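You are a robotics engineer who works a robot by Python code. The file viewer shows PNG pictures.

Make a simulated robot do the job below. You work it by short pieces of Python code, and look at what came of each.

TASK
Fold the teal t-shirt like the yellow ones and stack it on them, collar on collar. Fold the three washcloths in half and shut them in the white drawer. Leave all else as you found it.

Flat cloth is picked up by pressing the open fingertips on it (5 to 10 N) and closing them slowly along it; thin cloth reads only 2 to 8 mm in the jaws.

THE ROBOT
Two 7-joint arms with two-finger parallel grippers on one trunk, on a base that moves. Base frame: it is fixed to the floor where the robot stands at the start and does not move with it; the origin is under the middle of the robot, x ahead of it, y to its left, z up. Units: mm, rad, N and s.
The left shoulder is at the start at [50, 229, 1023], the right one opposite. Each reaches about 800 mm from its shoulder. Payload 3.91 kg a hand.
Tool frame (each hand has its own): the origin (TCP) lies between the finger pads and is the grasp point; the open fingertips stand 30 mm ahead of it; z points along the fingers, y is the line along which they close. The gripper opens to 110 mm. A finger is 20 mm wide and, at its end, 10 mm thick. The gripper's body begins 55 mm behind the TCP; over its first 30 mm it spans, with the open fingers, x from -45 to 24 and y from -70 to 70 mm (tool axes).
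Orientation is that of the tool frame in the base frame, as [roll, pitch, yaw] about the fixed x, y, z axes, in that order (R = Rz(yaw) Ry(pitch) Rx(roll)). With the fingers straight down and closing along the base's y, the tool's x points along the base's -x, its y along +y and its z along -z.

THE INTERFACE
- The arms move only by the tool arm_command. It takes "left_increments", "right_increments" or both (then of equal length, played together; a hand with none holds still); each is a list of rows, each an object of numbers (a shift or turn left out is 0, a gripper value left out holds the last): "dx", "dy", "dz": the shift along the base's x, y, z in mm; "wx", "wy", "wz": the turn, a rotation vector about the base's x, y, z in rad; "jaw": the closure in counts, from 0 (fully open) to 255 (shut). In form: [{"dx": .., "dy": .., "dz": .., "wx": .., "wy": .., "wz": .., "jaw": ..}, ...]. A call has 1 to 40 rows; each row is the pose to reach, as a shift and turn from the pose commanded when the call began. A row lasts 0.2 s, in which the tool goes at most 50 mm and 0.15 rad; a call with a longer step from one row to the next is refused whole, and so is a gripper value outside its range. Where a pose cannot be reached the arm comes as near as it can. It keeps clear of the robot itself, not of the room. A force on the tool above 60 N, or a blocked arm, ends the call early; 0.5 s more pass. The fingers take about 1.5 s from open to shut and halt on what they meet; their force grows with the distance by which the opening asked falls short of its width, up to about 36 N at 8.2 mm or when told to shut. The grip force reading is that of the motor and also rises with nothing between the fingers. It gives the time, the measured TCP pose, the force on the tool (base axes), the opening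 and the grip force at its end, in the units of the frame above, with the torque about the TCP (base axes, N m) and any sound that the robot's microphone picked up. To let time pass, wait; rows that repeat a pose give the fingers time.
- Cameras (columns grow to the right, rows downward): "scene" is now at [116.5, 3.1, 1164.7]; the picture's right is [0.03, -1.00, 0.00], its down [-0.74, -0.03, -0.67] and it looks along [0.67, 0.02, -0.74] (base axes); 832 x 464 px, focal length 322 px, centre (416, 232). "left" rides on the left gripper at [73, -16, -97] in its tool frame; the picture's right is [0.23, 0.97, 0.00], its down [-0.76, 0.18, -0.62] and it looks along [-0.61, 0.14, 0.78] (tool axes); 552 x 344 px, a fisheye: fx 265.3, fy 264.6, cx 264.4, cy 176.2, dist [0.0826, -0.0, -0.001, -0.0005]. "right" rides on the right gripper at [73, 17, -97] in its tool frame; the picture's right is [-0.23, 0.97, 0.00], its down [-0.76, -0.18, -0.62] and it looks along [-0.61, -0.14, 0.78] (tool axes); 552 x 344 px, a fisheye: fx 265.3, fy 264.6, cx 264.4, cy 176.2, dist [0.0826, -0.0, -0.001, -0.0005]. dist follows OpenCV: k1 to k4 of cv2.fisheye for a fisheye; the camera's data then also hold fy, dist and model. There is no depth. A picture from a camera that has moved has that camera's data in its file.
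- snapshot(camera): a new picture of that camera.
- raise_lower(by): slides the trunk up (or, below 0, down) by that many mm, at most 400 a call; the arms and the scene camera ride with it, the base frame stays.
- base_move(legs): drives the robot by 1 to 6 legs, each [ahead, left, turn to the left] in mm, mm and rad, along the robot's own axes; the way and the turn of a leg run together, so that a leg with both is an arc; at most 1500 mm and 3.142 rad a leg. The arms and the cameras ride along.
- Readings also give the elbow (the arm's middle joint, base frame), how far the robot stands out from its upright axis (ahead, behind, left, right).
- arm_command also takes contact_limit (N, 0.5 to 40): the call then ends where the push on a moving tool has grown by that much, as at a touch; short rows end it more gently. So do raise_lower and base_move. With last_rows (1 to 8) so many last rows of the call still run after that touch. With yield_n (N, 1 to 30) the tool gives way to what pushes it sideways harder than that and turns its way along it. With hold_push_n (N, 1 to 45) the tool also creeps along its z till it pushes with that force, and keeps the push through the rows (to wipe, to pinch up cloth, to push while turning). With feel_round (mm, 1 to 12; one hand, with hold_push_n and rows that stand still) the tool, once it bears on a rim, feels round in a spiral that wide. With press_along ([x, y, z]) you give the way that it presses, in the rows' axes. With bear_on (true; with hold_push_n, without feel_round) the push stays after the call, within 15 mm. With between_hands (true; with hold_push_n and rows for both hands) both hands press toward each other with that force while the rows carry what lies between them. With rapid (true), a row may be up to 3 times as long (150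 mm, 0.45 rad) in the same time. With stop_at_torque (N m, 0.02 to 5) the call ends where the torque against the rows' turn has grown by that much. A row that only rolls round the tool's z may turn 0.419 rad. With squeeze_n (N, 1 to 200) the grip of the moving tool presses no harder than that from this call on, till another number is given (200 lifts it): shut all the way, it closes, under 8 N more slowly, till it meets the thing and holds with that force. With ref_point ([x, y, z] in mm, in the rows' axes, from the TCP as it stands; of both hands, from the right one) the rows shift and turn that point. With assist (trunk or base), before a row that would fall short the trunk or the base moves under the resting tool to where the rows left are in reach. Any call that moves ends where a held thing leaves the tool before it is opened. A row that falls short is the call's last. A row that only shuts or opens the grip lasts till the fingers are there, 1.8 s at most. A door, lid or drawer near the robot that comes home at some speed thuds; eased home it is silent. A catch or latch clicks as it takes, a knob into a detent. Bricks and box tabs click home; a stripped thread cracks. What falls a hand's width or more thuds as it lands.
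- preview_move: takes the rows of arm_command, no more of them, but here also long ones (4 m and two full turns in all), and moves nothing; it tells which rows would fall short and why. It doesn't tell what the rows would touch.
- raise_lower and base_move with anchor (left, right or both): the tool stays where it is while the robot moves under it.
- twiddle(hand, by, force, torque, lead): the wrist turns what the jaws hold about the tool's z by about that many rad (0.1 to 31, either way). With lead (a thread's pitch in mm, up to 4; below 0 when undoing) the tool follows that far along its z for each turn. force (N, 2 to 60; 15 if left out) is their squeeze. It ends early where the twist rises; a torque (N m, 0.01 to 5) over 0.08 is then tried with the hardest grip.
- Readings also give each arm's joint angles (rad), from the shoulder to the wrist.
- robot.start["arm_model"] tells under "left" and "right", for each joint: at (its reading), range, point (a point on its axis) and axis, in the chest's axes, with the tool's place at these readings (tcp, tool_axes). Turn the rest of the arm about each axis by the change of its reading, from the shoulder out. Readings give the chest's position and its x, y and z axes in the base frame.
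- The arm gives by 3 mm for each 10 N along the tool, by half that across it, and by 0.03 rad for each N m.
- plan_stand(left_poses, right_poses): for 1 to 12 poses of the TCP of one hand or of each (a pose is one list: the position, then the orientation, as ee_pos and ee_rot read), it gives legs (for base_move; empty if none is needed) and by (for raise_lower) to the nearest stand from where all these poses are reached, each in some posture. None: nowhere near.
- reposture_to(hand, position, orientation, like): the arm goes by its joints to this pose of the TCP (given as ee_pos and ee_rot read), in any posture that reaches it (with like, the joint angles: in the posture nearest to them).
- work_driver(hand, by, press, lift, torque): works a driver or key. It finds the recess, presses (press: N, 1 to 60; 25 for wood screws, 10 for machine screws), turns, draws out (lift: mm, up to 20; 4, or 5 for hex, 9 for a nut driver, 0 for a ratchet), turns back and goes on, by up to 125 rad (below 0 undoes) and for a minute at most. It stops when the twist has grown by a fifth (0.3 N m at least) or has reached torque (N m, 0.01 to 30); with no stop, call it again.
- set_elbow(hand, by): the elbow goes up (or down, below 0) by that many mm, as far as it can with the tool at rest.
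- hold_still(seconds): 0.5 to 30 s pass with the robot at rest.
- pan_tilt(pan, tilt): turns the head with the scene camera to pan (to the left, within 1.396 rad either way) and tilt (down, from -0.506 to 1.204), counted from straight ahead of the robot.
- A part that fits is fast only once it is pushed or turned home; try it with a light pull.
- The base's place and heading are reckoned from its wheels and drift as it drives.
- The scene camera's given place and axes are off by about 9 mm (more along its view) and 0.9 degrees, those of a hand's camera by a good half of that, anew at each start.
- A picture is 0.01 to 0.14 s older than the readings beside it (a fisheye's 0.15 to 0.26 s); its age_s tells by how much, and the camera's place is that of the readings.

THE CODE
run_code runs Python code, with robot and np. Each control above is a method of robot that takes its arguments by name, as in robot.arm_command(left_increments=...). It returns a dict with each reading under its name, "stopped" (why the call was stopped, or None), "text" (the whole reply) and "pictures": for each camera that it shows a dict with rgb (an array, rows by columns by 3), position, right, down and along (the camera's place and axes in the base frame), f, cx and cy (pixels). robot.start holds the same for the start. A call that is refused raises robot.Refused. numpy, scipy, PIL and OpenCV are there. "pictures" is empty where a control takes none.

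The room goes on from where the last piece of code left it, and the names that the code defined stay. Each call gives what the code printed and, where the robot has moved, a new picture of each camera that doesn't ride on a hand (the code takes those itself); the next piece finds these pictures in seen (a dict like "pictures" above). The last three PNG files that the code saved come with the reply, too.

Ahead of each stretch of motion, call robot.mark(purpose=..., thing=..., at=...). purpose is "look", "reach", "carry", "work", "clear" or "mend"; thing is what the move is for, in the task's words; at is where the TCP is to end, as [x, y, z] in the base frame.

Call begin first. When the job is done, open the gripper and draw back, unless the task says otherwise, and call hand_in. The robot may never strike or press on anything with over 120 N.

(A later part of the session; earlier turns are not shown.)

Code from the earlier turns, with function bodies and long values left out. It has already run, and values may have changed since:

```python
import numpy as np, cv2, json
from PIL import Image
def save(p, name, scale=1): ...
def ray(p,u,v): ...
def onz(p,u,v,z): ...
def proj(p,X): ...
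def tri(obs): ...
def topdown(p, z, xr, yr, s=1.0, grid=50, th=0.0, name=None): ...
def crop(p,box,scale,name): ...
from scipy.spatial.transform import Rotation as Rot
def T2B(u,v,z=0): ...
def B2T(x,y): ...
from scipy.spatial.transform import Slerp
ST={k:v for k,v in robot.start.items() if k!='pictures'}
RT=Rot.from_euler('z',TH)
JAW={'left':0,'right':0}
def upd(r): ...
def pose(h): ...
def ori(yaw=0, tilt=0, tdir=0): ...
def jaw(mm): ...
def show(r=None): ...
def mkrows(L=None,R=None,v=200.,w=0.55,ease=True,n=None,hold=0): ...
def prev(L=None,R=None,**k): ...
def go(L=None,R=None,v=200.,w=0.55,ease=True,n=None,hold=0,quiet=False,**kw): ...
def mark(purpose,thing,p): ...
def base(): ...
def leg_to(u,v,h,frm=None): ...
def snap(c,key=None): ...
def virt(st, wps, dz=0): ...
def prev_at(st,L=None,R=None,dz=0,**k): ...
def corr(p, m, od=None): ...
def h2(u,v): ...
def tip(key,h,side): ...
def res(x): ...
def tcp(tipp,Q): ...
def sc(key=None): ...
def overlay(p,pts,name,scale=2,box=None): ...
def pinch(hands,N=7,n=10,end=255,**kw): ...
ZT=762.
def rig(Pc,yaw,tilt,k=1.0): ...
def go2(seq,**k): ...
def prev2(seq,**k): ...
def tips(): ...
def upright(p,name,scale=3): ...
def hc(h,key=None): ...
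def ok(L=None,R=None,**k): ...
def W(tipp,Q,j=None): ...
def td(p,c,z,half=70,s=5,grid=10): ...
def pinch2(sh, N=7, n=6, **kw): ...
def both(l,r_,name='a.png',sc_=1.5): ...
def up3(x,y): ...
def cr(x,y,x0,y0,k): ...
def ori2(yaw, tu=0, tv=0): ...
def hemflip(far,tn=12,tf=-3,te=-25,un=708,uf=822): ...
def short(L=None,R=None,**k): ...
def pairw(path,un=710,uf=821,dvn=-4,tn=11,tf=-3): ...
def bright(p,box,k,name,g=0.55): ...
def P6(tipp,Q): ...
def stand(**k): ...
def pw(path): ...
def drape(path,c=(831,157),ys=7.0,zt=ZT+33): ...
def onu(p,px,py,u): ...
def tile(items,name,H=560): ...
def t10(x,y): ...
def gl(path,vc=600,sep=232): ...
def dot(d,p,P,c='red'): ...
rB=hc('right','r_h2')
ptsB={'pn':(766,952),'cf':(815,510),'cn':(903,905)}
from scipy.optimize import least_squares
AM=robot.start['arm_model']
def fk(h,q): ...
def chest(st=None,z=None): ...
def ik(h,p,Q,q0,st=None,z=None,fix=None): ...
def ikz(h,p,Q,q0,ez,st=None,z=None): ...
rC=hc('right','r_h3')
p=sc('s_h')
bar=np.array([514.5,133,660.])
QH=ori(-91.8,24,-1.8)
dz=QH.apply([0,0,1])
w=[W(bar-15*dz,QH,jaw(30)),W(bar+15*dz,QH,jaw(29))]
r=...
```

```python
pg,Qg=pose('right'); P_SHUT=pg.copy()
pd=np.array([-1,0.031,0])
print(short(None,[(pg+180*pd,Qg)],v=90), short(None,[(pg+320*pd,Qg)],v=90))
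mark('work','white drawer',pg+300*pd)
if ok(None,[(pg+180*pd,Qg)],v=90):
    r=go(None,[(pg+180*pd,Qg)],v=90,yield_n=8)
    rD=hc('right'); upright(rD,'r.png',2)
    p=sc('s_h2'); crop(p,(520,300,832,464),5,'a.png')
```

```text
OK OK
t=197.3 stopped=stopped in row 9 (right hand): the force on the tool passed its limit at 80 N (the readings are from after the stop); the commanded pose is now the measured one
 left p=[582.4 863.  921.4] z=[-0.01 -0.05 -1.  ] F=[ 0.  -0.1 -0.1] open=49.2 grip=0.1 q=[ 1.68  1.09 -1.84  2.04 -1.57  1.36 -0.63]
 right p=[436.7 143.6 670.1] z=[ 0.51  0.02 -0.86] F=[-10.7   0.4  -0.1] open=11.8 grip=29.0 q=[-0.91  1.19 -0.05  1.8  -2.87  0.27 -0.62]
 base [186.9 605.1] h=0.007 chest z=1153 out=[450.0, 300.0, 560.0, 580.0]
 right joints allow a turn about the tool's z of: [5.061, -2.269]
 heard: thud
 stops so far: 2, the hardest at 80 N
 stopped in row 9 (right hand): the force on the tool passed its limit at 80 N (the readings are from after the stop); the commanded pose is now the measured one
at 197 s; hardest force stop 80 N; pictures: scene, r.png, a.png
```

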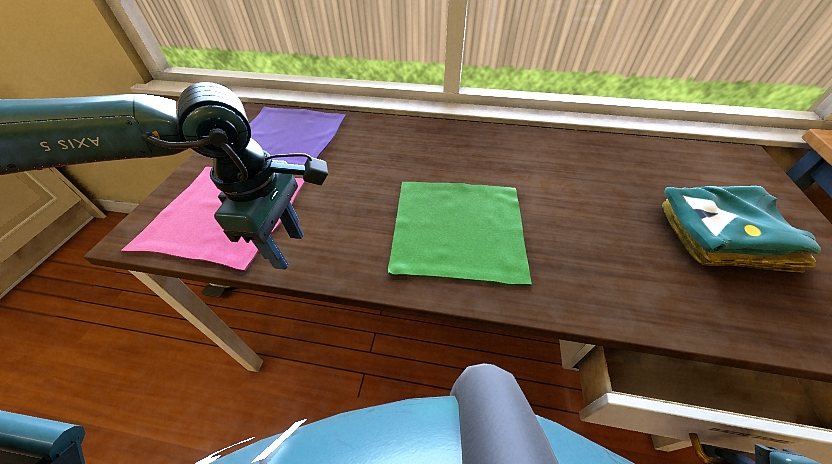

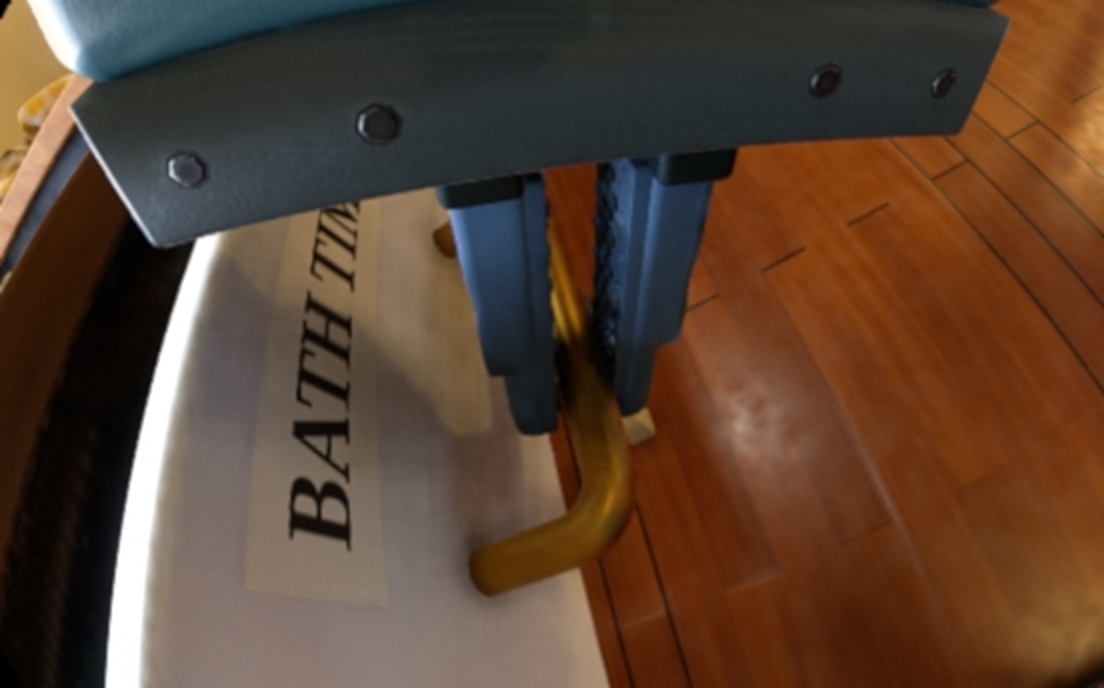

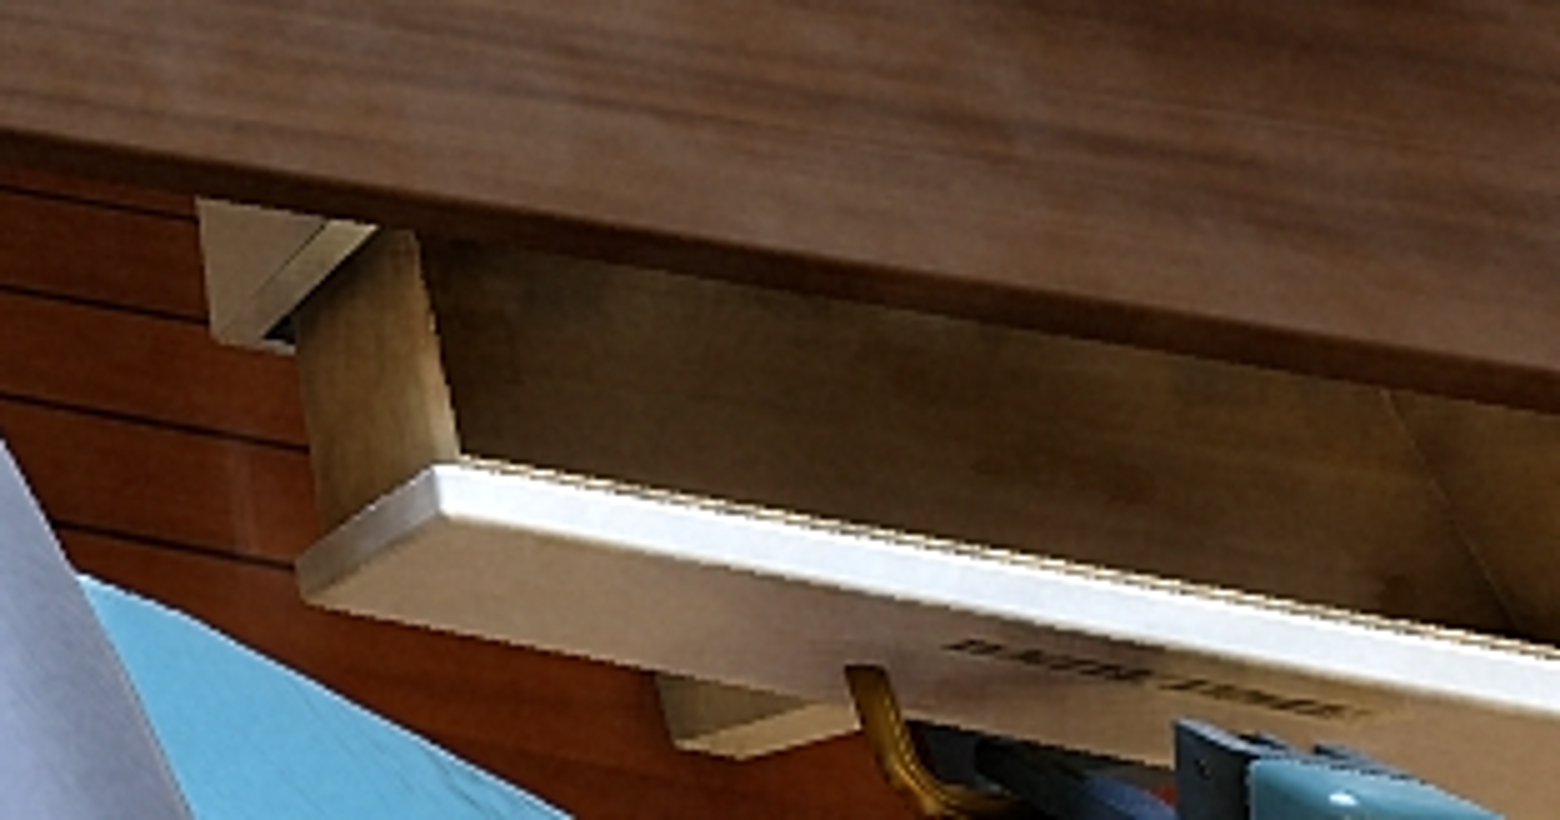

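```python
print(r['text'])
print(RT.inv().apply(ST['right_elbow']))
q=np.array(ST['right_joint angles']); p1,Q1=pose('right')
np.set_printoptions(precision=2,suppress=True)
# least-joint-motion path from here
for tilt in (30,20,10):
    qq=q.copy(); print('tilt',tilt)
    b1=p1+15*Q1.apply([0,0,1])
    for d in range(0,260,30):
        Qd=ori(-91.8,30.6+(tilt-30.6)*d/240,-1.8)
        qq,el,e=ik('right',b1+d*pd-15*Qd.apply([0,0,1]),Qd,qq); print('  ',d,qq,el.round(),round(e,1))
# what the first pull needed
qq=np.array([1.09,1.38,-2.17,1.69,-2.85,0.29,-0.15]); print('first pull, J5 held at its end')
for d in range(0,200,20):
    qq,el,e=ik('right',pg+d*pd,Qg,qq,fix=(4,-2.85)); print('  ',d,qq,el.round(),round(e,1))
```

```text
time: 197.3
left_ee_pos: [696.4, 774.0, 921.4]
left_ee_rot: [3.136, -0.047, -1.712]
left_wrist_force: [0.0, -0.1, -0.1]
left_ft_torque: [0.01, 0.01, 0.01]
left_opening: 49.2
left_grasp_force: 0.1
left_joint angles: [1.677, 1.086, -1.841, 2.039, -1.573, 1.356, -0.632]
left_elbow: [544.1, 1034.0, 1165.1]
right_ee_pos: [452.4, 81.7, 670.1]
right_ee_rot: [2.609, -0.026, 1.423]
right_wrist_force: [-10.5, 1.9, -0.1]
right_ft_torque: [-0.25, 0.1, 0.02]
right_opening: 11.8
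right_grasp_force: 29.0
right_joint angles: [-0.913, 1.185, -0.052, 1.798, -2.871, 0.269, -0.621]
right_elbow: [166.9, 65.8, 1066.0]
right joints allow a turn about the tool's z of: [5.061, -2.269]
trunk travel left (down, up): [-375.0, 128.0]
robot x, y, heading: [268.9, 573.4, -0.132]
stands out: [450.0, 300.0, 560.0, 580.0]
chest position: [266.9, 573.5, 1153.2]
chest axes: [[0.9907, -0.1359, 0.0012], [0.1359, 0.9907, -0.0002], [-0.0012, 0.0004, 1.0]]
head pan, tilt: [0.152, 0.852]
heard: thud
stops so far: 2, the hardest at 80 N
stopped in row 9 (right hand): the force on the tool passed its limit at 80 N (the readings are from after the stop); the commanded pose is now the measured one
[ 156.2   88.3 1066. ]
tilt 30
   0 [-0.93  1.14 -0.02  1.82 -2.91  0.32 -0.62] [ 149.   94. 1060.] 0.0
   30 [-1.06  1.08  0.08  1.85 -2.96  0.29 -0.63] [ 123.  102. 1065.] 0.0
   60 [-1.16  1.01  0.15  1.87 -3.01  0.25 -0.65] [  98.  112. 1070.] 0.0
   90 [-1.24  0.94  0.19  1.88 -3.05  0.21 -0.68] [  75.  123. 1077.] 0.0
   120 [-1.31  0.86  0.23  1.88 -3.09  0.15 -0.7 ] [  54.  136. 1084.] 0.0
   150 [-1.37  0.79  0.25  1.88 -3.13  0.09 -0.73] [  35.  150. 1091.] 0.0
   180 [-1.41  0.73  0.26  1.86 -3.16  0.03 -0.76] [  18.  165. 1098.] 0.0
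   210 [-1.45  0.66  0.27  1.83 -3.18 -0.04 -0.79] [   3.  180. 1105.] 0.0
   240 [-1.48  0.6   0.28  1.8  -3.21 -0.12 -0.82] [ -10.  194. 1111.] 0.0
tilt 20
   0 [-0.93  1.14 -0.02  1.82 -2.91  0.32 -0.62] [ 149.   94. 1060.] 0.0
   30 [-1.06  1.11  0.07  1.85 -2.94  0.31 -0.62] [ 130.   98. 1069.] 0.0
   60 [-1.17  1.07  0.13  1.88 -2.97  0.29 -0.63] [ 112.  103. 1078.] 0.0
   90 [-1.27  1.02  0.18  1.9  -2.99  0.26 -0.65] [  95.  109. 1087.] 0.0
   120 [-1.34  0.98  0.22  1.91 -3.02  0.24 -0.66] [  79.  116. 1096.] 0.0
   150 [-1.41  0.93  0.24  1.92 -3.05  0.21 -0.68] [  64.  124. 1105.] 0.0
   180 [-1.47  0.88  0.25  1.91 -3.07  0.17 -0.7 ] [  50.  133. 1114.] 0.0
   210 [-1.51  0.84  0.25  1.9  -3.1   0.13 -0.72] [  37.  142. 1122.] 0.0
   240 [-1.55  0.79  0.25  1.89 -3.12  0.09 -0.74] [  26.  151. 1130.] 0.0
tilt 10
   0 [-0.93  1.14 -0.02  1.82 -2.91  0.32 -0.62] [ 149.   94. 1060.] 0.0
   30 [-1.06  1.14  0.06  1.86 -2.92  0.32 -0.62] [ 138.   94. 1073.] 0.0
   60 [-1.18  1.13  0.12  1.89 -2.92  0.32 -0.62] [ 127.   95. 1085.] 0.0
   90 [-1.29  1.11  0.17  1.91 -2.93  0.31 -0.62] [ 117.   96. 1096.] 0.0
   120 [-1.38  1.09  0.21  1.93 -2.93  0.31 -0.63] [ 107.   99. 1107.] 0.0
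   150 [-1.46  1.07  0.24  1.95 -2.94  0.3  -0.64] [  99.  101. 1117.] 0.0
   180 [-1.52  1.05  0.25  1.95 -2.95  0.29 -0.65] [  91.  104. 1127.] 0.0
   210 [-1.58  1.03  0.25  1.95 -2.96  0.28 -0.66] [  84.  108. 1135.] 0.0
   240 [-1.62  1.01  0.24  1.95 -2.97  0.26 -0.67] [  77.  111. 1143.] 0.0
first pull, J5 held at its end
   0 [ 1.05  1.4  -2.13  1.69 -2.85  0.29 -0.16] [ 296.   74. 1109.] 0.0
   20 [ 0.59  1.45 -1.66  1.73 -2.85  0.31 -0.24] [ 271.   71. 1105.] 0.0
   40 [-0.15  1.46 -0.91  1.77 -2.85  0.32 -0.32] [ 245.   70. 1102.] 0.0
   60 [-0.69  1.41 -0.37  1.8  -2.85  0.33 -0.39] [ 220.   71. 1099.] 0.0
   80 [-0.95  1.35 -0.1   1.83 -2.85  0.33 -0.47] [ 195.   74. 1096.] 0.0
   100 [-1.09  1.28  0.04  1.85 -2.85  0.33 -0.54] [ 171.   79. 1095.] 0.0
   120 [-1.18  1.21  0.12  1.87 -2.85  0.32 -0.61] [ 148.   85. 1094.] 0.0
   140 [-1.25  1.14  0.18  1.89 -2.85  0.3  -0.67] [ 127.   92. 1095.] 0.0
   160 [-1.3   1.08  0.21  1.9  -2.85  0.28 -0.73] [ 108.  100. 1097.] 0.0
   180 [-1.35  1.02  0.24  1.9  -2.85  0.26 -0.79] [  90.  109. 1099.] 0.0
at 197 s; pictures: none, as the robot has not moved
```

```python
mark('work','white drawer',pg+300*pd)
r=upd(robot.arm_command(right_increments=[{'jaw':jaw(18)}],squeeze_n=200)); JAW['right']=jaw(18); show(r)
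b=base(); d=130
r=upd(robot.base_move(legs=[leg_to(b[0]-d,b[1]+0.024*d,b[2])],contact_limit=22)); show(r)
print('out',(pose('right')[0]-P_SHUT))
rD=hc('right'); upright(rD,'r.png',2)
p=sc('s_h3'); crop(p,(500,260,832,464),5,'a.png')
```

```text
t=198.7 stopped=None
 left p=[583.19 863.43 921.3 ] z=[-0.01 -0.05 -1.  ] F=[ 0.13 -0.18 -0.3 ] open=49.2 grip=0.1 q=[ 1.68  1.09 -1.84  2.04 -1.57  1.36 -0.63]
 right p=[436.73 143.49 670.1 ] z=[ 0.51  0.02 -0.86] F=[ 0.01 -0.1  -0.1 ] open=17.6 grip=0.0 q=[-0.92  1.18 -0.04  1.8  -2.87  0.27 -0.62]
 base [187.14 605.27] h=0.007 chest z=1154 out=[450.0, 300.0, 560.0, 580.0]
 right joints allow a turn about the tool's z of: [5.061, -2.269]
 stops so far: 2, the hardest at 80 N
t=202.8 stopped=None
 left p=[453.48 867.5  920.9 ] z=[-0.01 -0.05 -1.  ] F=[ 0.23 -0.17 -0.3 ] open=49.2 grip=0.1 q=[ 1.68  1.09 -1.84  2.04 -1.57  1.36 -0.63]
 right p=[316.3  146.13 673.7 ] z=[ 0.52  0.02 -0.85] F=[11.79 -2.69  3.8 ] open=19.4 grip=5.4 q=[-0.91  1.18 -0.04  1.8  -2.88  0.26 -0.62]
 base [ 54.85 608.27] h=0.005 chest z=1154 out=[450.0, 300.0, 560.0, 580.0]
 stops so far: 2, the hardest at 80 N
out [-190.49   12.63    0.7 ]
at 203 s; pictures: scene, r.png, a.png
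```

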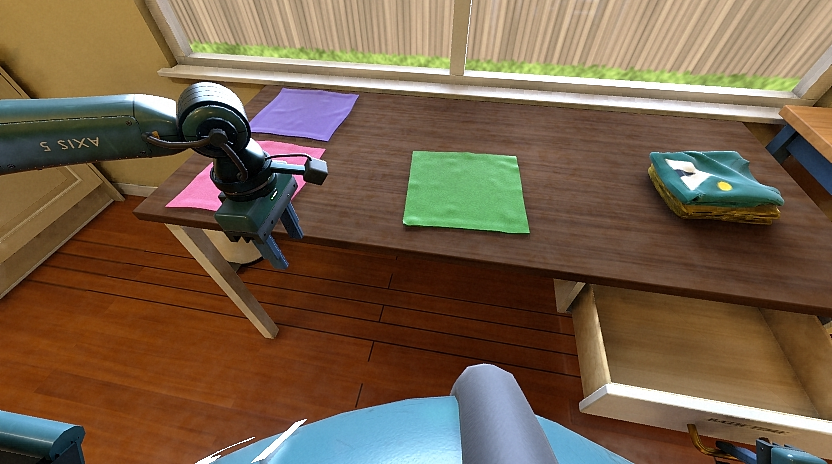

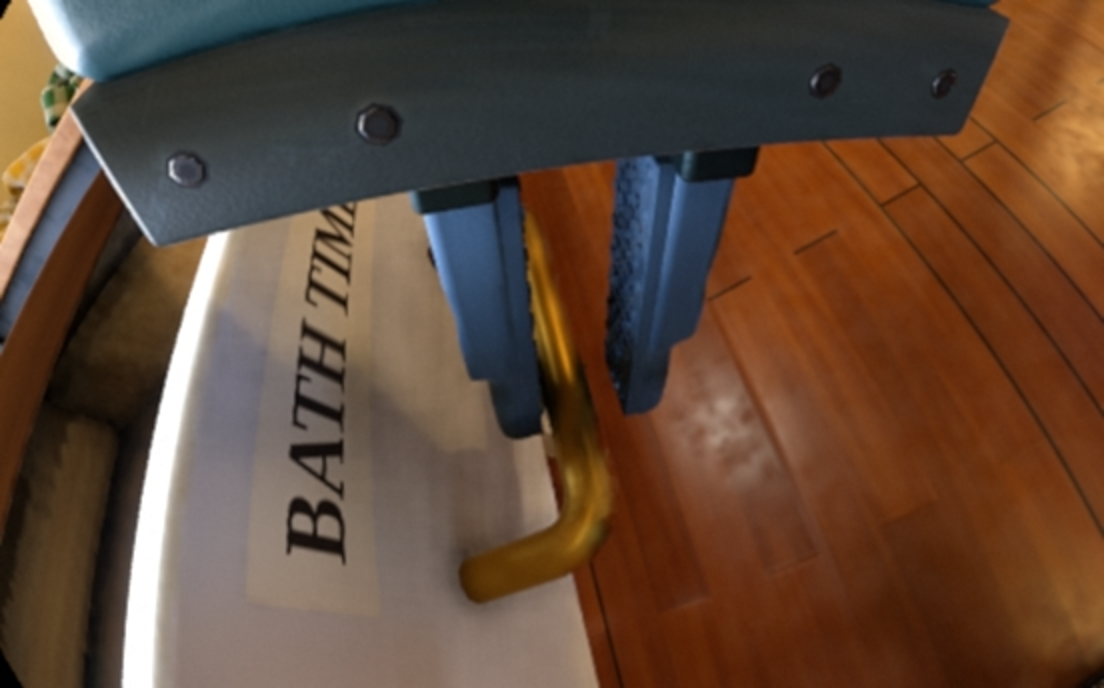

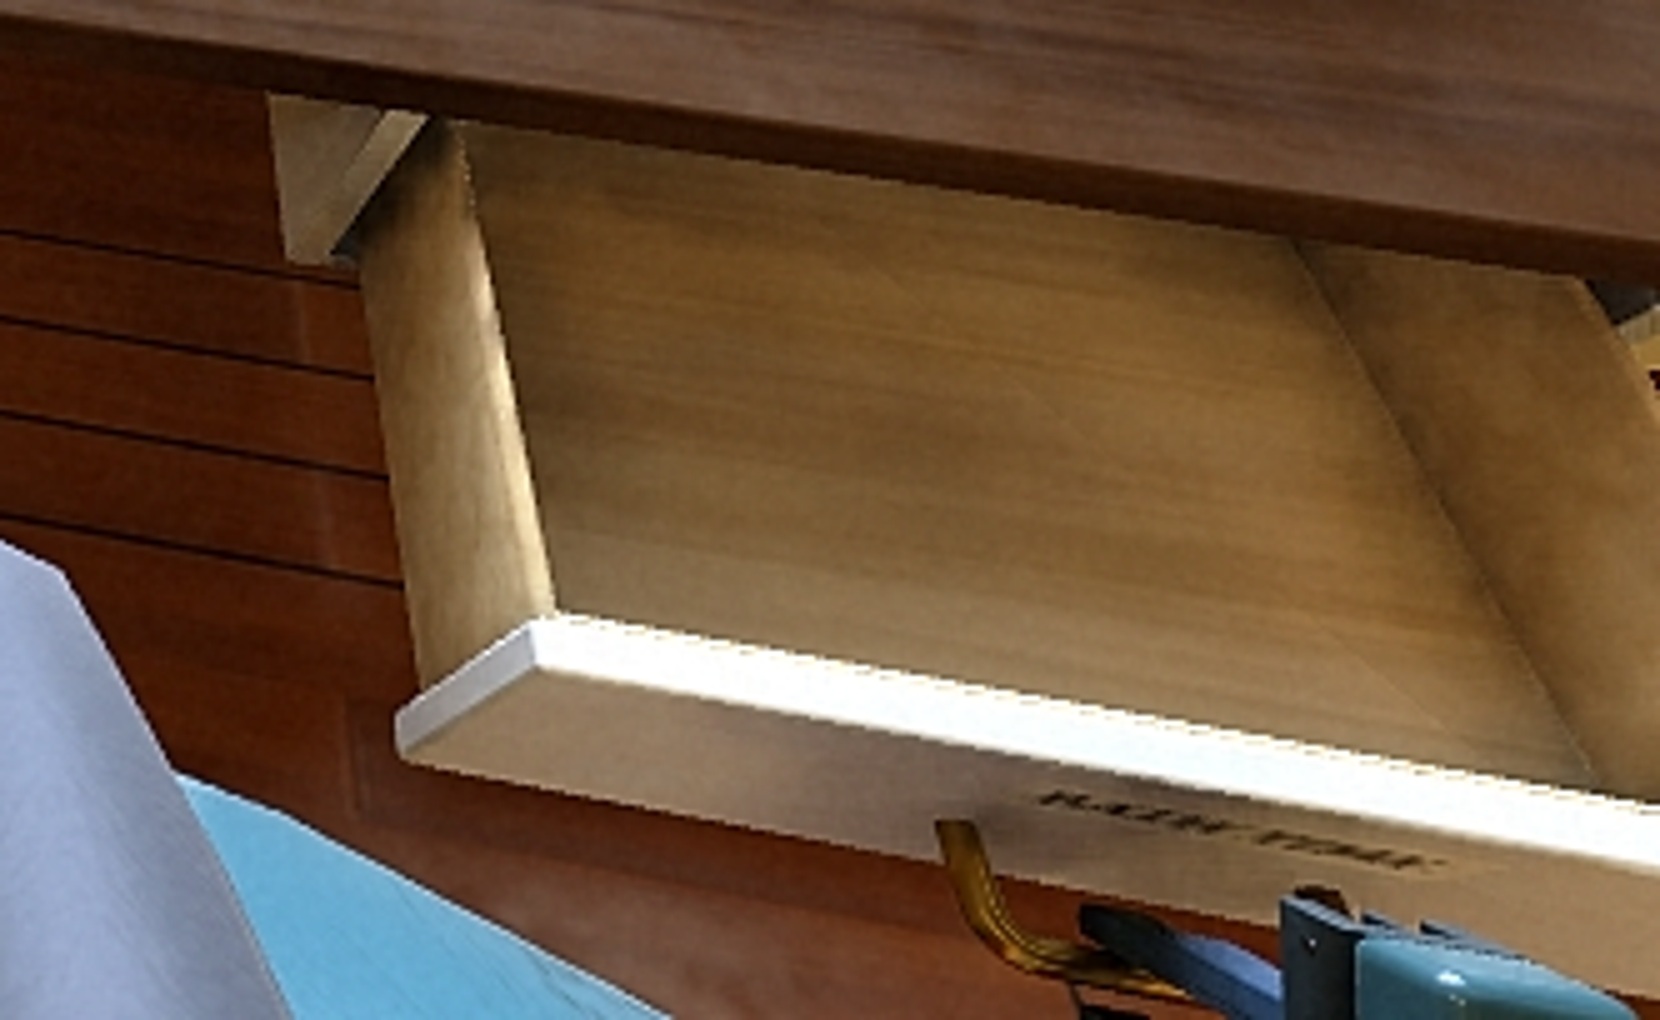

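```python
im=np.clip(rD['rgb'][::-1,::-1].astype(float)*2.2,0,255).astype(np.uint8)
Image.fromarray(im[110:344,0:160]).resize((800,1170),Image.BICUBIC).save('r.png')
def TT(X): return np.r_[B2T(X[0],X[1]),X[2]]
for name,xy,z in [('panel top outer L',(538,668),735),('panel top inner L',(532,618),735),('panel bottom outer L',(402,760),612),('side top at front',(556,610),720),('side top at table',(465,130),720),('floor R far',(1295,242),625),('floor R near',(1595,780),625),('R side top',(1585,280),720),('post',(955,822),660),('side bottom front',(422,688),615)]:
    print(name,TT(onz(p,*cr(*xy,500,260,5),z)))
print(pose('right')[0]+15*pose('right')[1].apply([0,0,1]))
```

```text
panel top outer L [364.09 351.02 735.  ]
panel top inner L [379.35 349.5  735.  ]
panel bottom outer L [364.66 347.78 612.  ]
side top at front [388.62 333.7  720.  ]
side top at table [575.93 326.47 720.  ]
floor R far [636.96 -77.5  625.  ]
floor R near [419.58 -70.37 625.  ]
R side top [570.16 -75.93 720.  ]
post [360.24 186.43 660.  ]
side bottom front [390.45 337.19 615.  ]
[324.17 146.4  660.93]
at 203 s; pictures: r.png
```

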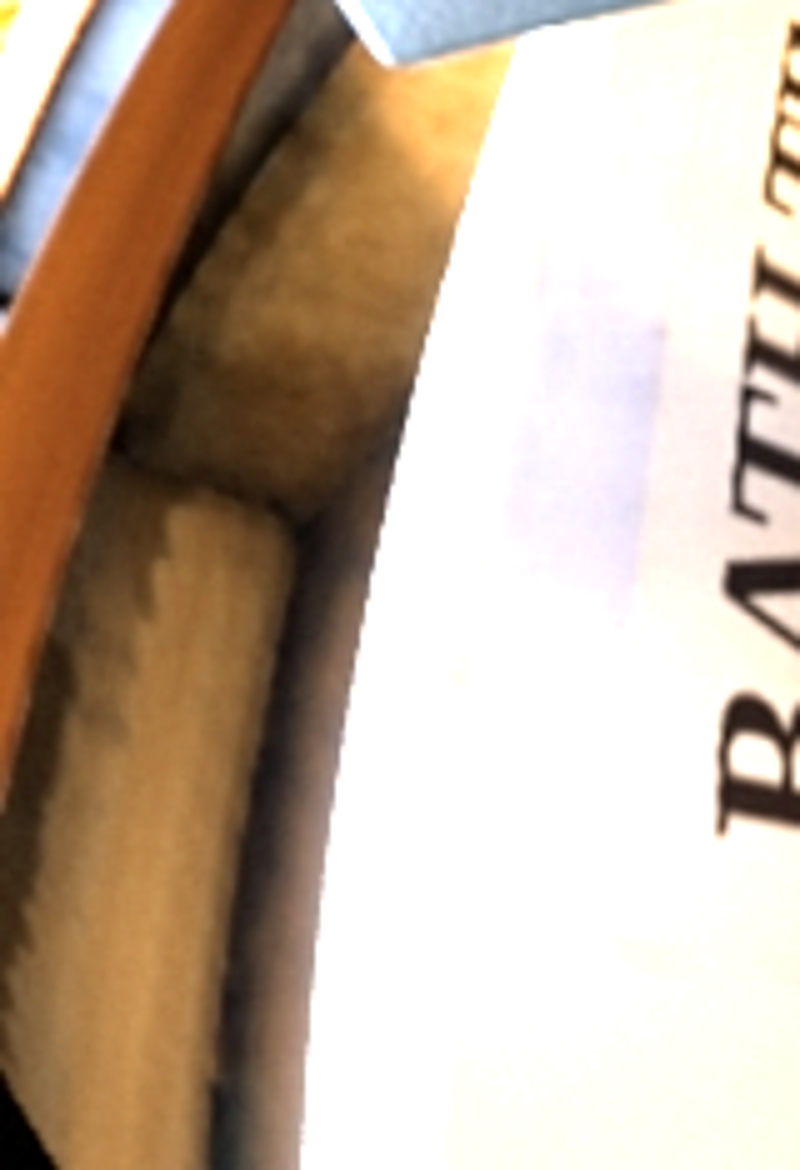

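```python
def upc(x,y,x0,y0,k):
    a,b=cr(x,y,x0,y0,k); return (551-a,343-b)
def onv(p,px,py,v):
    o,d=ray(p,px,py);o=RT.inv().apply(o);d=RT.inv().apply(d);return o+(v-o[1])/d[1]*d
for z in (620,628):
    for xy in [(300,530),(250,820),(215,1140)]: print(z,xy,TT(onz(rD,*upc(*xy,0,110,5),z)))
print(onv(rD,*upc(300,530,0,110,5),-78),onv(rD,*upc(115,445,0,110,5),-78),onv(rD,*upc(345,45,0,110,5),-74))
```

```text
620 (300, 530) [867.4  -89.64 620.  ]
620 (250, 820) [862.23  41.42 620.  ]
620 (215, 1140) [869.32 161.33 620.  ]
628 (300, 530) [834.77 -72.4  628.  ]
628 (250, 820) [829.88  51.34 628.  ]
628 (215, 1140) [836.57 164.55 628.  ]
[845.36 -78.   625.4 ] [834.17 -78.   709.61] [576.3  -74.   717.65]
at 203 s; pictures: none, as the robot has not moved
```

```python
b=base(); d=120
r=upd(robot.base_move(legs=[leg_to(b[0]-d,b[1]+0.026*d,b[2])],contact_limit=14)); show(r)
print('out',(pose('right')[0]-P_SHUT))
rD=hc('right'); upright(rD,'r.png',2)
p=sc('s_h4'); crop(p,(500,230,832,464),4,'a.png')
```

```text
t=205.0 stopped=stopped in leg 1: the force on the tool changed by as much as was asked; the commanded pose now lies on the row's line, as far along as the tool got
 left p=[444.08 867.6  921.3 ] z=[-0.01 -0.05 -1.  ] F=[ 0.14 -0.28 -0.6 ] open=49.2 grip=0.1 q=[ 1.68  1.09 -1.84  2.04 -1.57  1.36 -0.63]
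 right p=[313.74 145.67 676.7 ] z=[ 0.54  0.02 -0.84] F=[-0.01  0.1  -0.1 ] open=17.6 grip=0.1 q=[-0.9   1.17 -0.03  1.8  -2.87  0.26 -0.64]
 base [ 45.83 607.1 ] h=0.008 chest z=1154 out=[450.0, 300.0, 560.0, 580.0]
 stops so far: 2, the hardest at 80 N
 stopped in leg 1: the force on the tool changed by as much as was asked; the commanded pose now lies on the row's line, as far along as the tool got
out [-193.05   12.17    3.7 ]
at 205 s; pictures: scene, r.png, a.png
```

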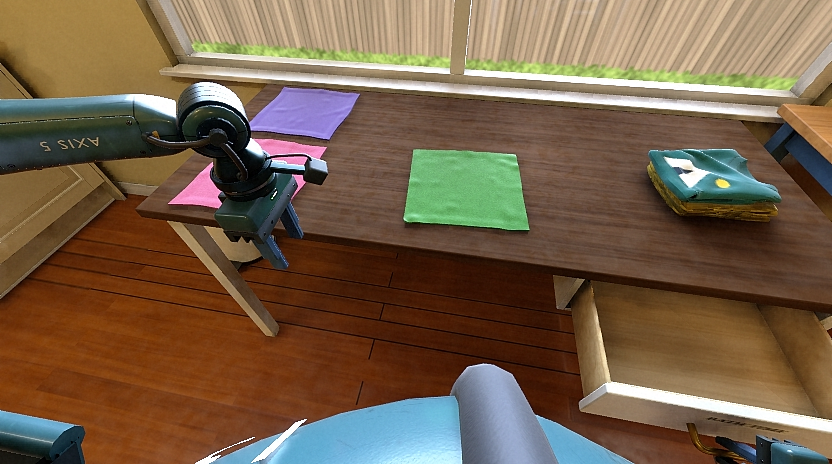

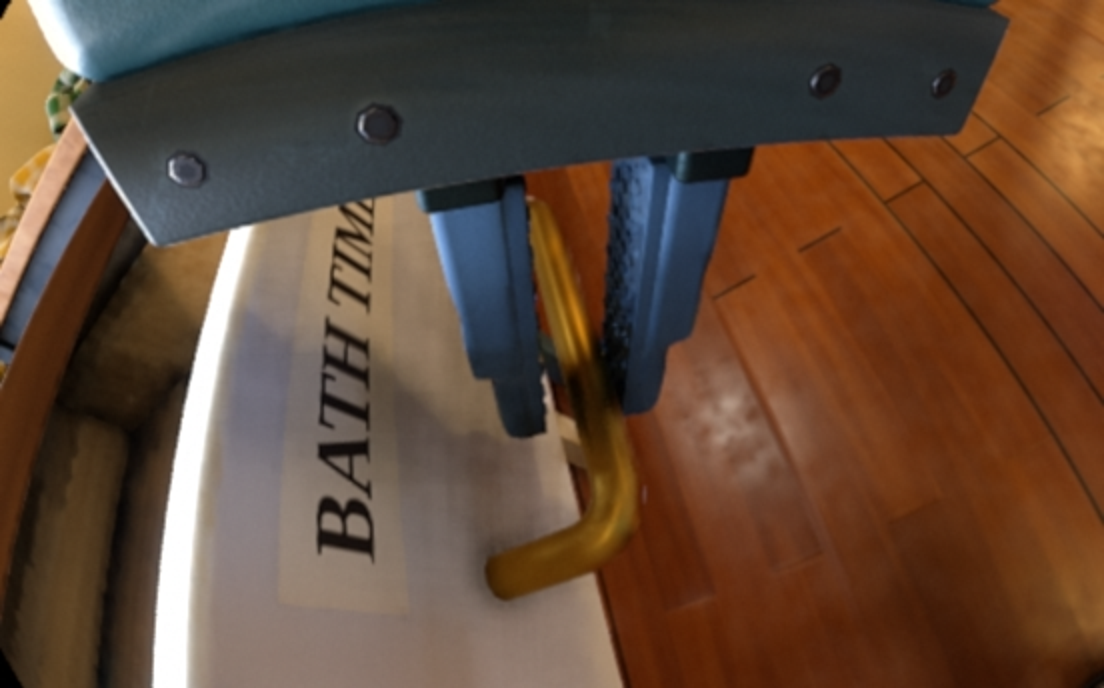

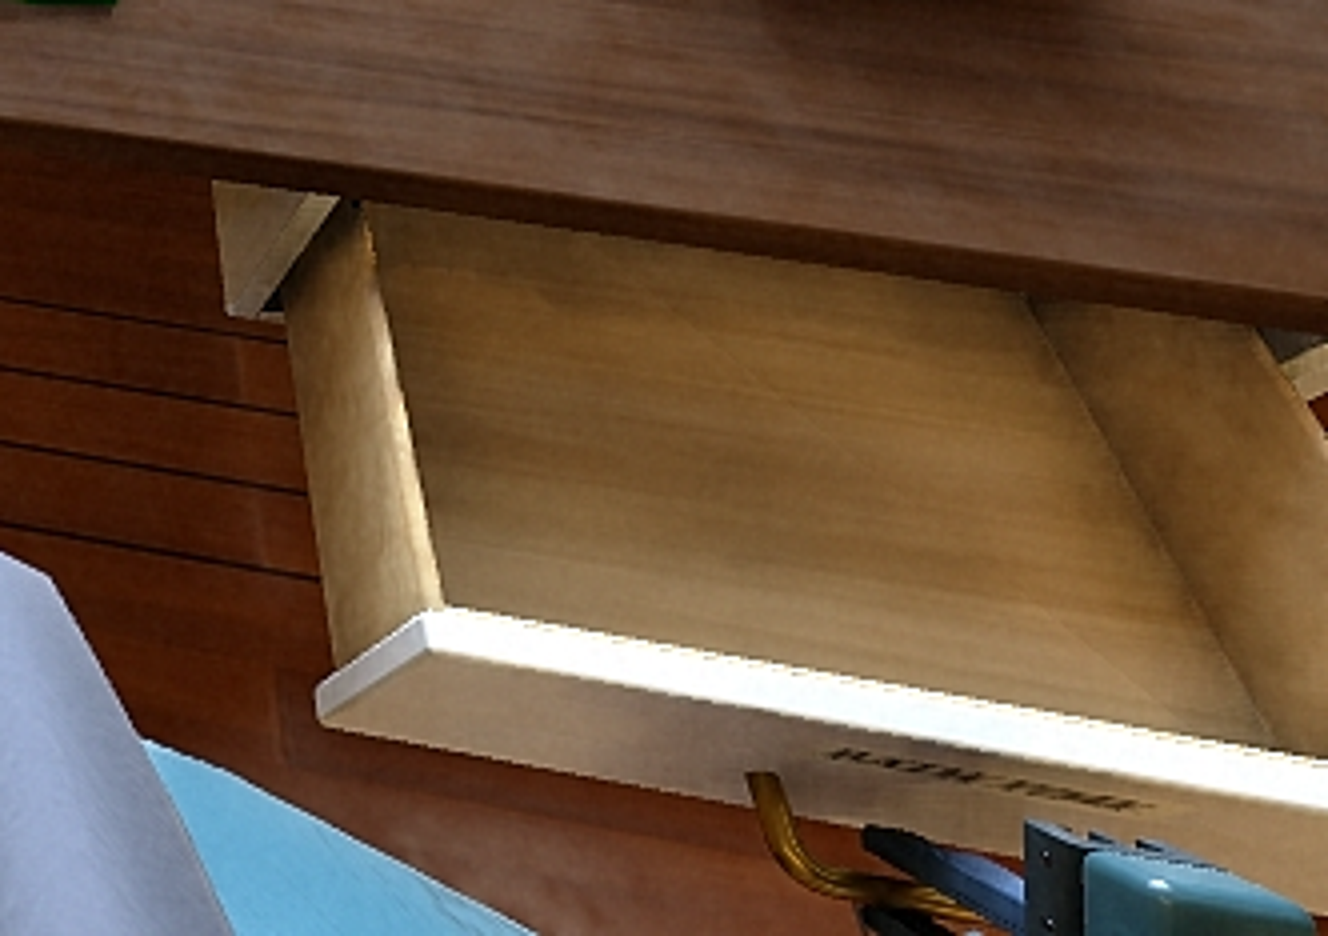

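```python
b=base(); d=115
r=upd(robot.base_move(legs=[leg_to(b[0]-d,b[1]+0.026*d,b[2])],contact_limit=23)); show(r)
print('out',(pose('right')[0]-P_SHUT))
rD=hc('right'); upright(rD,'r.png',2)
p=sc('s_h4'); crop(p,(500,230,832,464),4,'a.png')
```

```text
t=208.9 stopped=None
 left p=[326.79 870.17 921.5 ] z=[-0.01 -0.05 -1.  ] F=[ 0.04 -0.3  -0.3 ] open=49.2 grip=0.1 q=[ 1.68  1.09 -1.84  2.04 -1.57  1.36 -0.63]
 right p=[205.39 147.88 681.  ] z=[ 0.56  0.02 -0.83] F=[12.54 -0.87  6.  ] open=19.6 grip=6.8 q=[-0.89  1.16 -0.02  1.8  -2.88  0.26 -0.64]
 base [-69.46 608.34] h=0.007 chest z=1154 out=[450.0, 300.0, 560.0, 580.0]
 stops so far: 2, the hardest at 80 N
out [-301.4    14.38    8.  ]
at 209 s; pictures: scene, r.png, a.png
```

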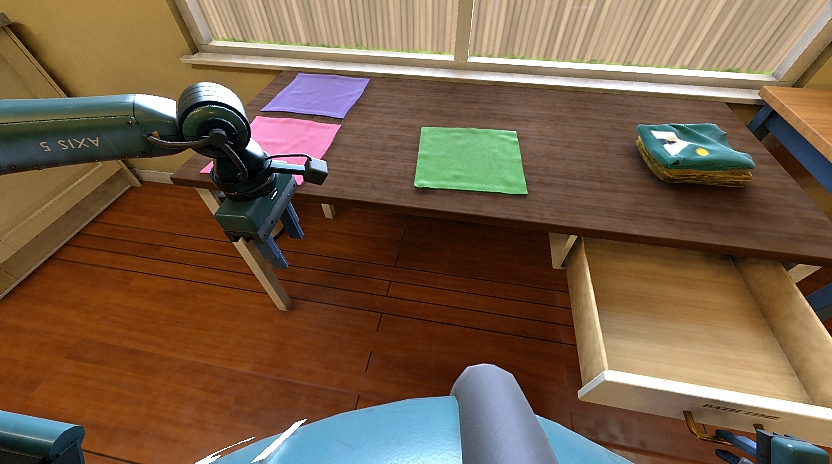

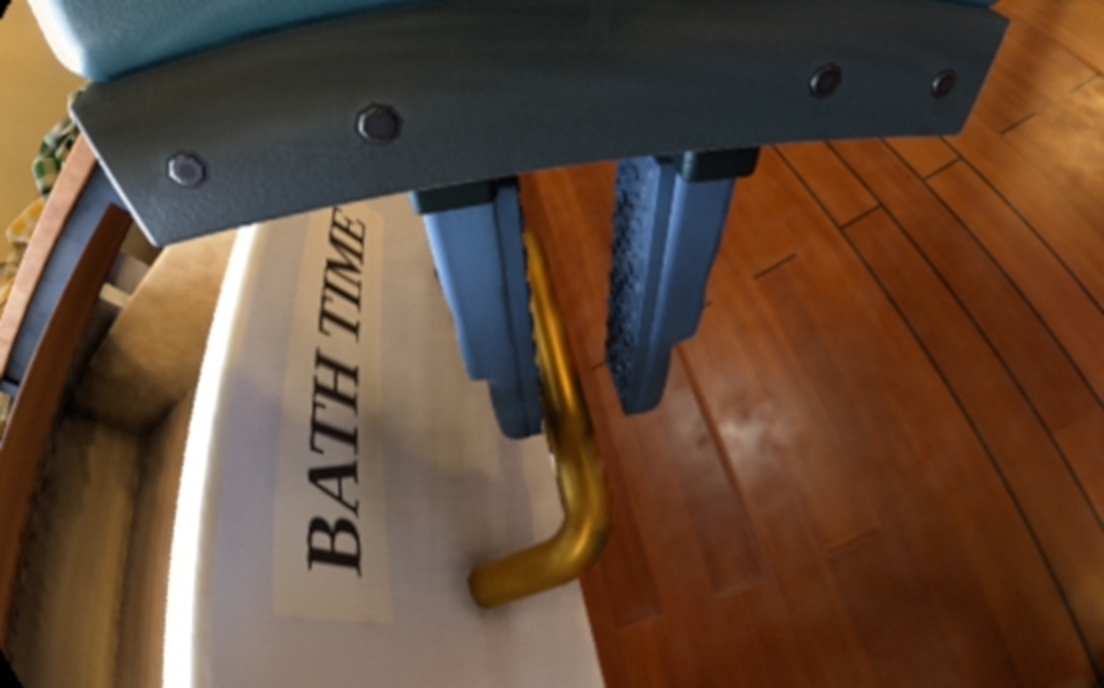

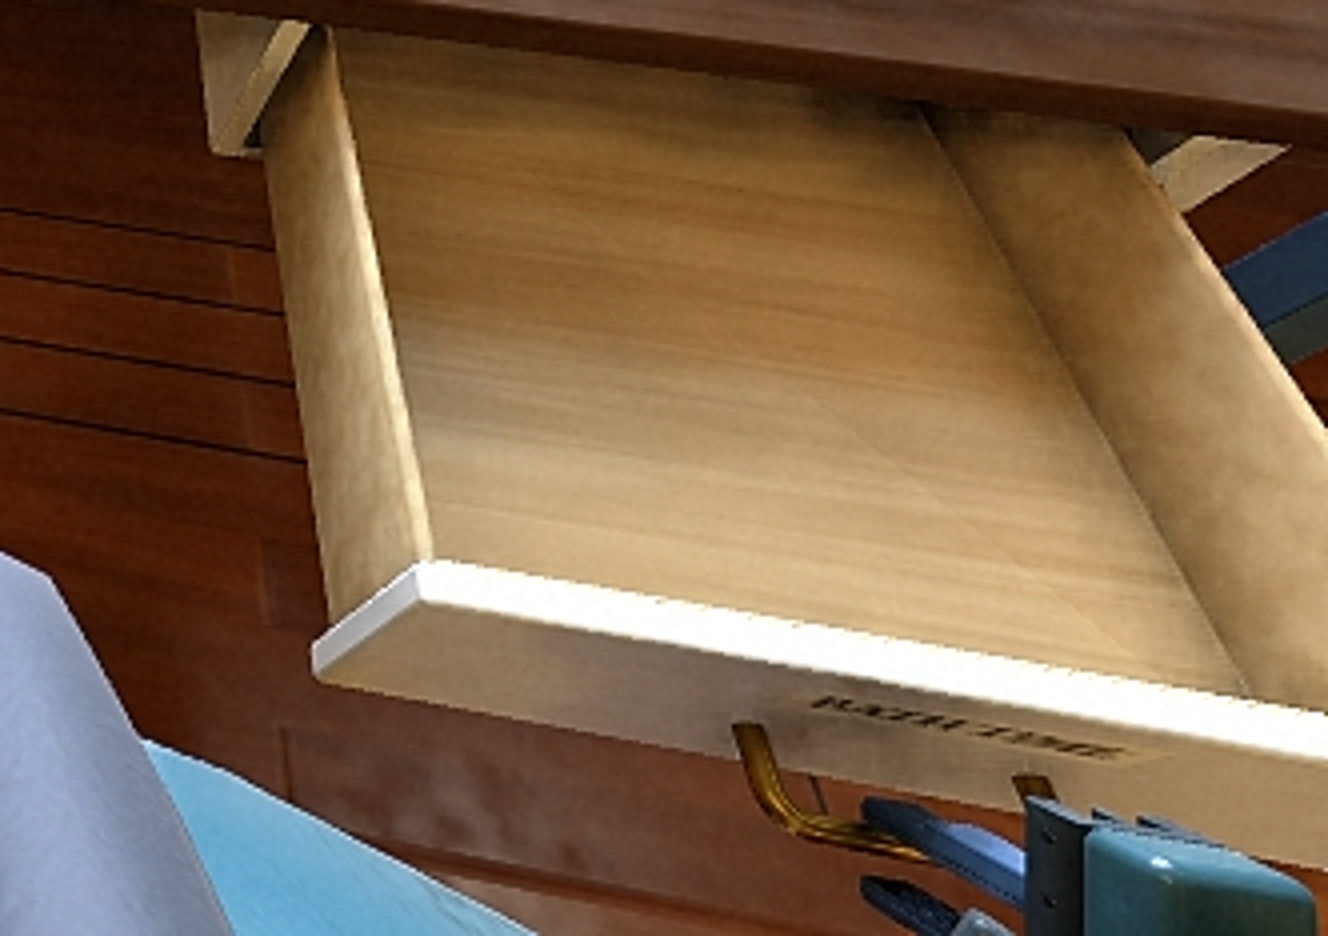

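```python
p1,Q1=pose('right'); d1=Q1.apply([0,0,1]); t1=tips()[1]
wA=[W(t1-30*d1,Q1,jaw(28)),W(t1+[-45,0,80],ori(-91,30,0),jaw(40)),W(t1+[-30,40,180],ori(-90,20,0),jaw(55))]
print(short(None,wA,v=120))
b=base()
tgt=np.array([b[0]+450,480,ZT+110])
print(short(None,wA+[W(tgt,ori(-93))],v=150))
q=np.array(ST['right_joint angles']); qq=q
for w_ in wA: qq,el,e=ik('right',w_[0],w_[1],qq); print(qq,el)
q2,el,e=ik('right',tcp(tgt,ori(-93)),ori(-93),np.array([1.5,0.8,-1.6,2.0,-1.7,1.4,-0.4])); print(q2,el,e)
c,Rc=chest()
for s in np.linspace(0,1,9):
    P,R,el=fk('right',qq+(q2-qq)*s); print(round(s,2),(Rc.apply(P+30*R[:,2])+c).round(),Rc.apply(R[:,2]),(Rc.apply(el)+c).round())
```

```text
OK
OK
[-1.12  1.16  0.2   1.9  -2.88  0.27 -0.64] [-116.72   93.79 1083.15]
[-1.57  1.12  0.66  2.11 -2.63  0.36 -0.81] [-139.77   94.4  1138.  ]
[-1.63  1.08  1.13  2.4  -2.1   0.9  -1.09] [-147.3    97.29 1153.69]
[ 1.47  0.63 -1.64  1.78 -1.68  1.46 -0.36] [ 243.76  214.4  1126.58] 5.2413183158618515e-06
0.0 [192. 188. 836.] [ 0.34 -0.   -0.94] [-147.   97. 1154.]
0.12 [198. 211. 806.] [ 0.33  0.12 -0.94] [-154.  107. 1093.]
0.25 [221. 266. 781.] [ 0.31  0.29 -0.9 ] [-132.  119. 1029.]
0.38 [255. 343. 773.] [ 0.27  0.47 -0.84] [-84. 133. 976.]
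0.5 [286. 425. 785.] [ 0.17  0.59 -0.79] [-14. 149. 946.]
0.62 [305. 492. 806.] [ 0.04  0.62 -0.79] [ 67. 166. 945.]
0.75 [319. 530. 825.] [-0.06  0.52 -0.85] [146. 183. 978.]
0.88 [340. 526. 842.] [-0.08  0.3  -0.95] [ 208.  199. 1041.]
1.0 [381. 480. 872.] [-0. -0. -1.] [ 244.  214. 1127.]
at 209 s; pictures: scene
```

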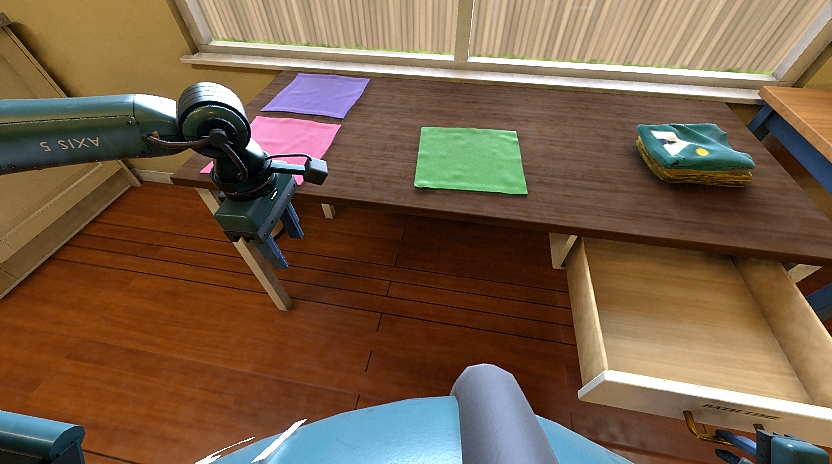

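```python
def ikb(h,p,Q,q0,st=None,z=None):
    c,Rc=chest(st,z); pl=Rc.inv().apply(np.array(p)-c); Ql=(Rc.inv()*Q)
    rg=np.array(AM[h]['range']); q0=np.clip(q0,rg[:,0]+1e-3,rg[:,1]-1e-3)
    def f(q):
        P,R,el=fk(h,q); e=np.r_[P-pl,200*(Rot.from_matrix(R)*Ql.inv()).as_rotvec()]
        return np.r_[e,0.5*(q-q0)]
    s=least_squares(f,q0,bounds=(rg[:,0],rg[:,1])); P,R,el=fk(h,s.x)
    return s.x,Rc.apply(el)+c,np.linalg.norm(s.fun[:6])
def track(h,wps,step=15,every=1,st=None,z=None,q0=None,start=None):
    p_,Q_=start or pose(h); qq=np.array(ST[h+'_joint angles']) if q0 is None else q0
    if start is None:
        c,Rc=chest(); P,R,el=fk(h,qq); off=Rc.apply(P)+c-p_
    else: off=np.zeros(3)
    k=0
    for w_ in wps:
        n=max(1,int(max(np.linalg.norm(w_[0]-p_)/step,(w_[1]*Q_.inv()).magnitude()/0.07)))
        S=Slerp([0,1],Rot.concatenate([Q_,w_[1]]))
        for s in np.linspace(0,1,n+1)[1:]:
            q2,el,e=ikb(h,p_+(w_[0]-p_)*s+off,S(s),qq,st,z); k+=1
            if k%every==0: print((p_+(w_[0]-p_)*s).round(),q2,'step %.2f err %.1f'%(np.abs(q2-qq).max(),e))
            qq=q2
        p_,Q_=w_[0],w_[1]
    return qq
print('A'); track('right',[W(t1+[-8,0,22],ori(-90,30,0)),W(t1+[-20,15,90],ori(-90,30,0)),W(t1+[-10,50,160],ori(-90,25,0)),W(t1+[80,200,200],ori(-90,10,0)),W(tgt,ori(-93))],20)
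```

```text
A
[199. 148. 704.] [-1.07  1.26  0.13  1.9  -2.8   0.34 -0.63] step 0.18 err 0.0
[195. 153. 727.] [-1.15  1.13  0.32  1.99 -2.57  0.43 -0.95] step 0.32 err 0.0
[191. 158. 749.] [-1.15  0.99  0.45  2.07 -2.42  0.56 -1.19] step 0.24 err 0.0
[187. 163. 772.] [-1.15  0.89  0.54  2.15 -2.35  0.67 -1.32] step 0.12 err 0.0
[190. 172. 790.] [-1.15  0.89  0.59  2.21 -2.33  0.76 -1.3 ] step 0.09 err 0.0
[193. 181. 808.] [-1.15  0.89  0.64  2.27 -2.31  0.85 -1.27] step 0.09 err 0.0
[196. 190. 826.] [-1.15  0.91  0.68  2.32 -2.29  0.93 -1.24] step 0.08 err 0.0
[200. 198. 843.] [-1.15  0.94  0.73  2.37 -2.26  1.01 -1.2 ] step 0.08 err 0.0
[210. 215. 848.] [-1.09  1.02  0.68  2.39 -2.27  1.08 -1.09] step 0.11 err 0.0
[221. 232. 853.] [-1.03  1.12  0.62  2.4  -2.27  1.12 -0.98] step 0.11 err 0.0
[232. 248. 857.] [-0.97  1.25  0.55  2.41 -2.26  1.15 -0.85] step 0.12 err 0.0
[243. 265. 862.] [-0.93  1.41  0.49  2.41 -2.22  1.13 -0.71] step 0.16 err 0.0
[254. 282. 867.] [-0.95  1.59  0.49  2.39 -2.17  1.08 -0.57] step 0.18 err 0.0
[265. 298. 872.] [-0.99  1.75  0.53  2.37 -2.11  1.05 -0.46] step 0.16 err 0.0
[275. 315. 876.] [-1.02  1.88  0.58  2.35 -2.03  1.02 -0.4 ] step 0.13 err 0.0
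[286. 332. 881.] [-1.05  1.99  0.63  2.31 -1.95  1.01 -0.36] step 0.11 err 0.0
[297. 348. 886.] [-1.07  2.08  0.68  2.27 -1.87  1.01 -0.34] step 0.10 err 0.0
[309. 367. 888.] [-1.11  2.18  0.72  2.22 -1.79  1.   -0.31] step 0.10 err 0.0
[321. 386. 890.] [-1.13  2.27  0.77  2.16 -1.72  1.   -0.3 ] step 0.09 err 0.0
[333. 405. 893.] [-1.15  2.35  0.81  2.1  -1.64  1.   -0.3 ] step 0.08 err 0.0
[345. 424. 895.] [-1.15  2.44  0.81  2.03 -1.55  0.99 -0.31] step 0.09 err 0.0
[357. 442. 897.] [-1.15  2.53  0.82  1.95 -1.46  0.97 -0.34] step 0.09 err 0.0
[369. 461. 900.] [-1.15  2.57  0.83  1.9  -1.39  0.97 -0.37] step 0.07 err 9.3
[381. 480. 902.] [-1.15  2.57  0.86  1.88 -1.35  0.96 -0.39] step 0.04 err 24.8
at 209 s; pictures: none, as the robot has not moved
```

```python
wA=[W(t1+[-5,0,1],Q1,jaw(27)),W(t1+[-12,0,24],ori(-90,31,0),jaw(30)),W(t1+[-25,15,90],ori(-90,30,0),jaw(36)),W(t1+[-10,50,190],ori(-90,22,0),jaw(52))]
mark('clear','white drawer handle',wA[-1][0])
if ok(None,wA,v=90):
    r=go(None,wA,v=90)
    if not r['stopped']:
        qq=np.array(ST['right_joint angles']); b=base(); tgt=np.array([b[0]+450,480,ZT+130])
        q2,el,e=ik('right',tcp(tgt,ori(-93)),ori(-93),np.array([1.5,0.8,-1.6,2.0,-1.7,1.4,-0.4]))
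        c,Rc=chest()
        for s in np.linspace(0,1,9):
            P,R,el=fk('right',qq+(q2-qq)*s); print(round(s,2),(Rc.apply(P+30*R[:,2])+c).round(),Rc.apply(R[:,2]),(Rc.apply(el)+c).round())
```

```text
t=212.0 stopped=None
 left p=[327.18 870.23 921.5 ] z=[-0.01 -0.05 -1.  ] F=[ 0.13 -0.18 -0.4 ] open=49.2 grip=0.1 q=[ 1.68  1.09 -1.84  2.04 -1.57  1.36 -0.63]
 right p=[200.81 198.64 874.5 ] z=[ 0.38  0.   -0.93] F=[ 0.3   0.04 -0.1 ] open=52.6 grip=0.1 q=[-0.82  0.76  0.74  2.4  -2.18  1.41 -1.38]
 base [-69.36 608.36] h=0.007 chest z=1154 out=[450.0, 300.0, 560.0, 520.0]
 right joints allow a turn about the tool's z of: [4.887, -1.745]
 stops so far: 2, the hardest at 80 N
0.0 [211. 196. 847.] [ 0.37  0.   -0.93] [-164.  156.  995.]
0.12 [255. 275. 830.] [ 0.37  0.24 -0.89] [-113.  163.  952.]
0.25 [292. 357. 833.] [ 0.33  0.44 -0.84] [-51. 171. 926.]
0.38 [316. 433. 848.] [ 0.23  0.56 -0.8 ] [ 16. 180. 918.]
0.5 [326. 494. 864.] [ 0.11  0.59 -0.8 ] [ 82. 188. 931.]
0.62 [329. 532. 874.] [ 0.01  0.54 -0.84] [143. 196. 962.]
0.75 [335. 543. 877.] [-0.04  0.41 -0.91] [ 193.  203. 1009.]
0.88 [351. 525. 880.] [-0.04  0.22 -0.97] [ 227.  209. 1068.]
1.0 [381. 480. 892.] [-0. -0. -1.] [ 244.  213. 1136.]
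at 212 s; pictures: scene
```

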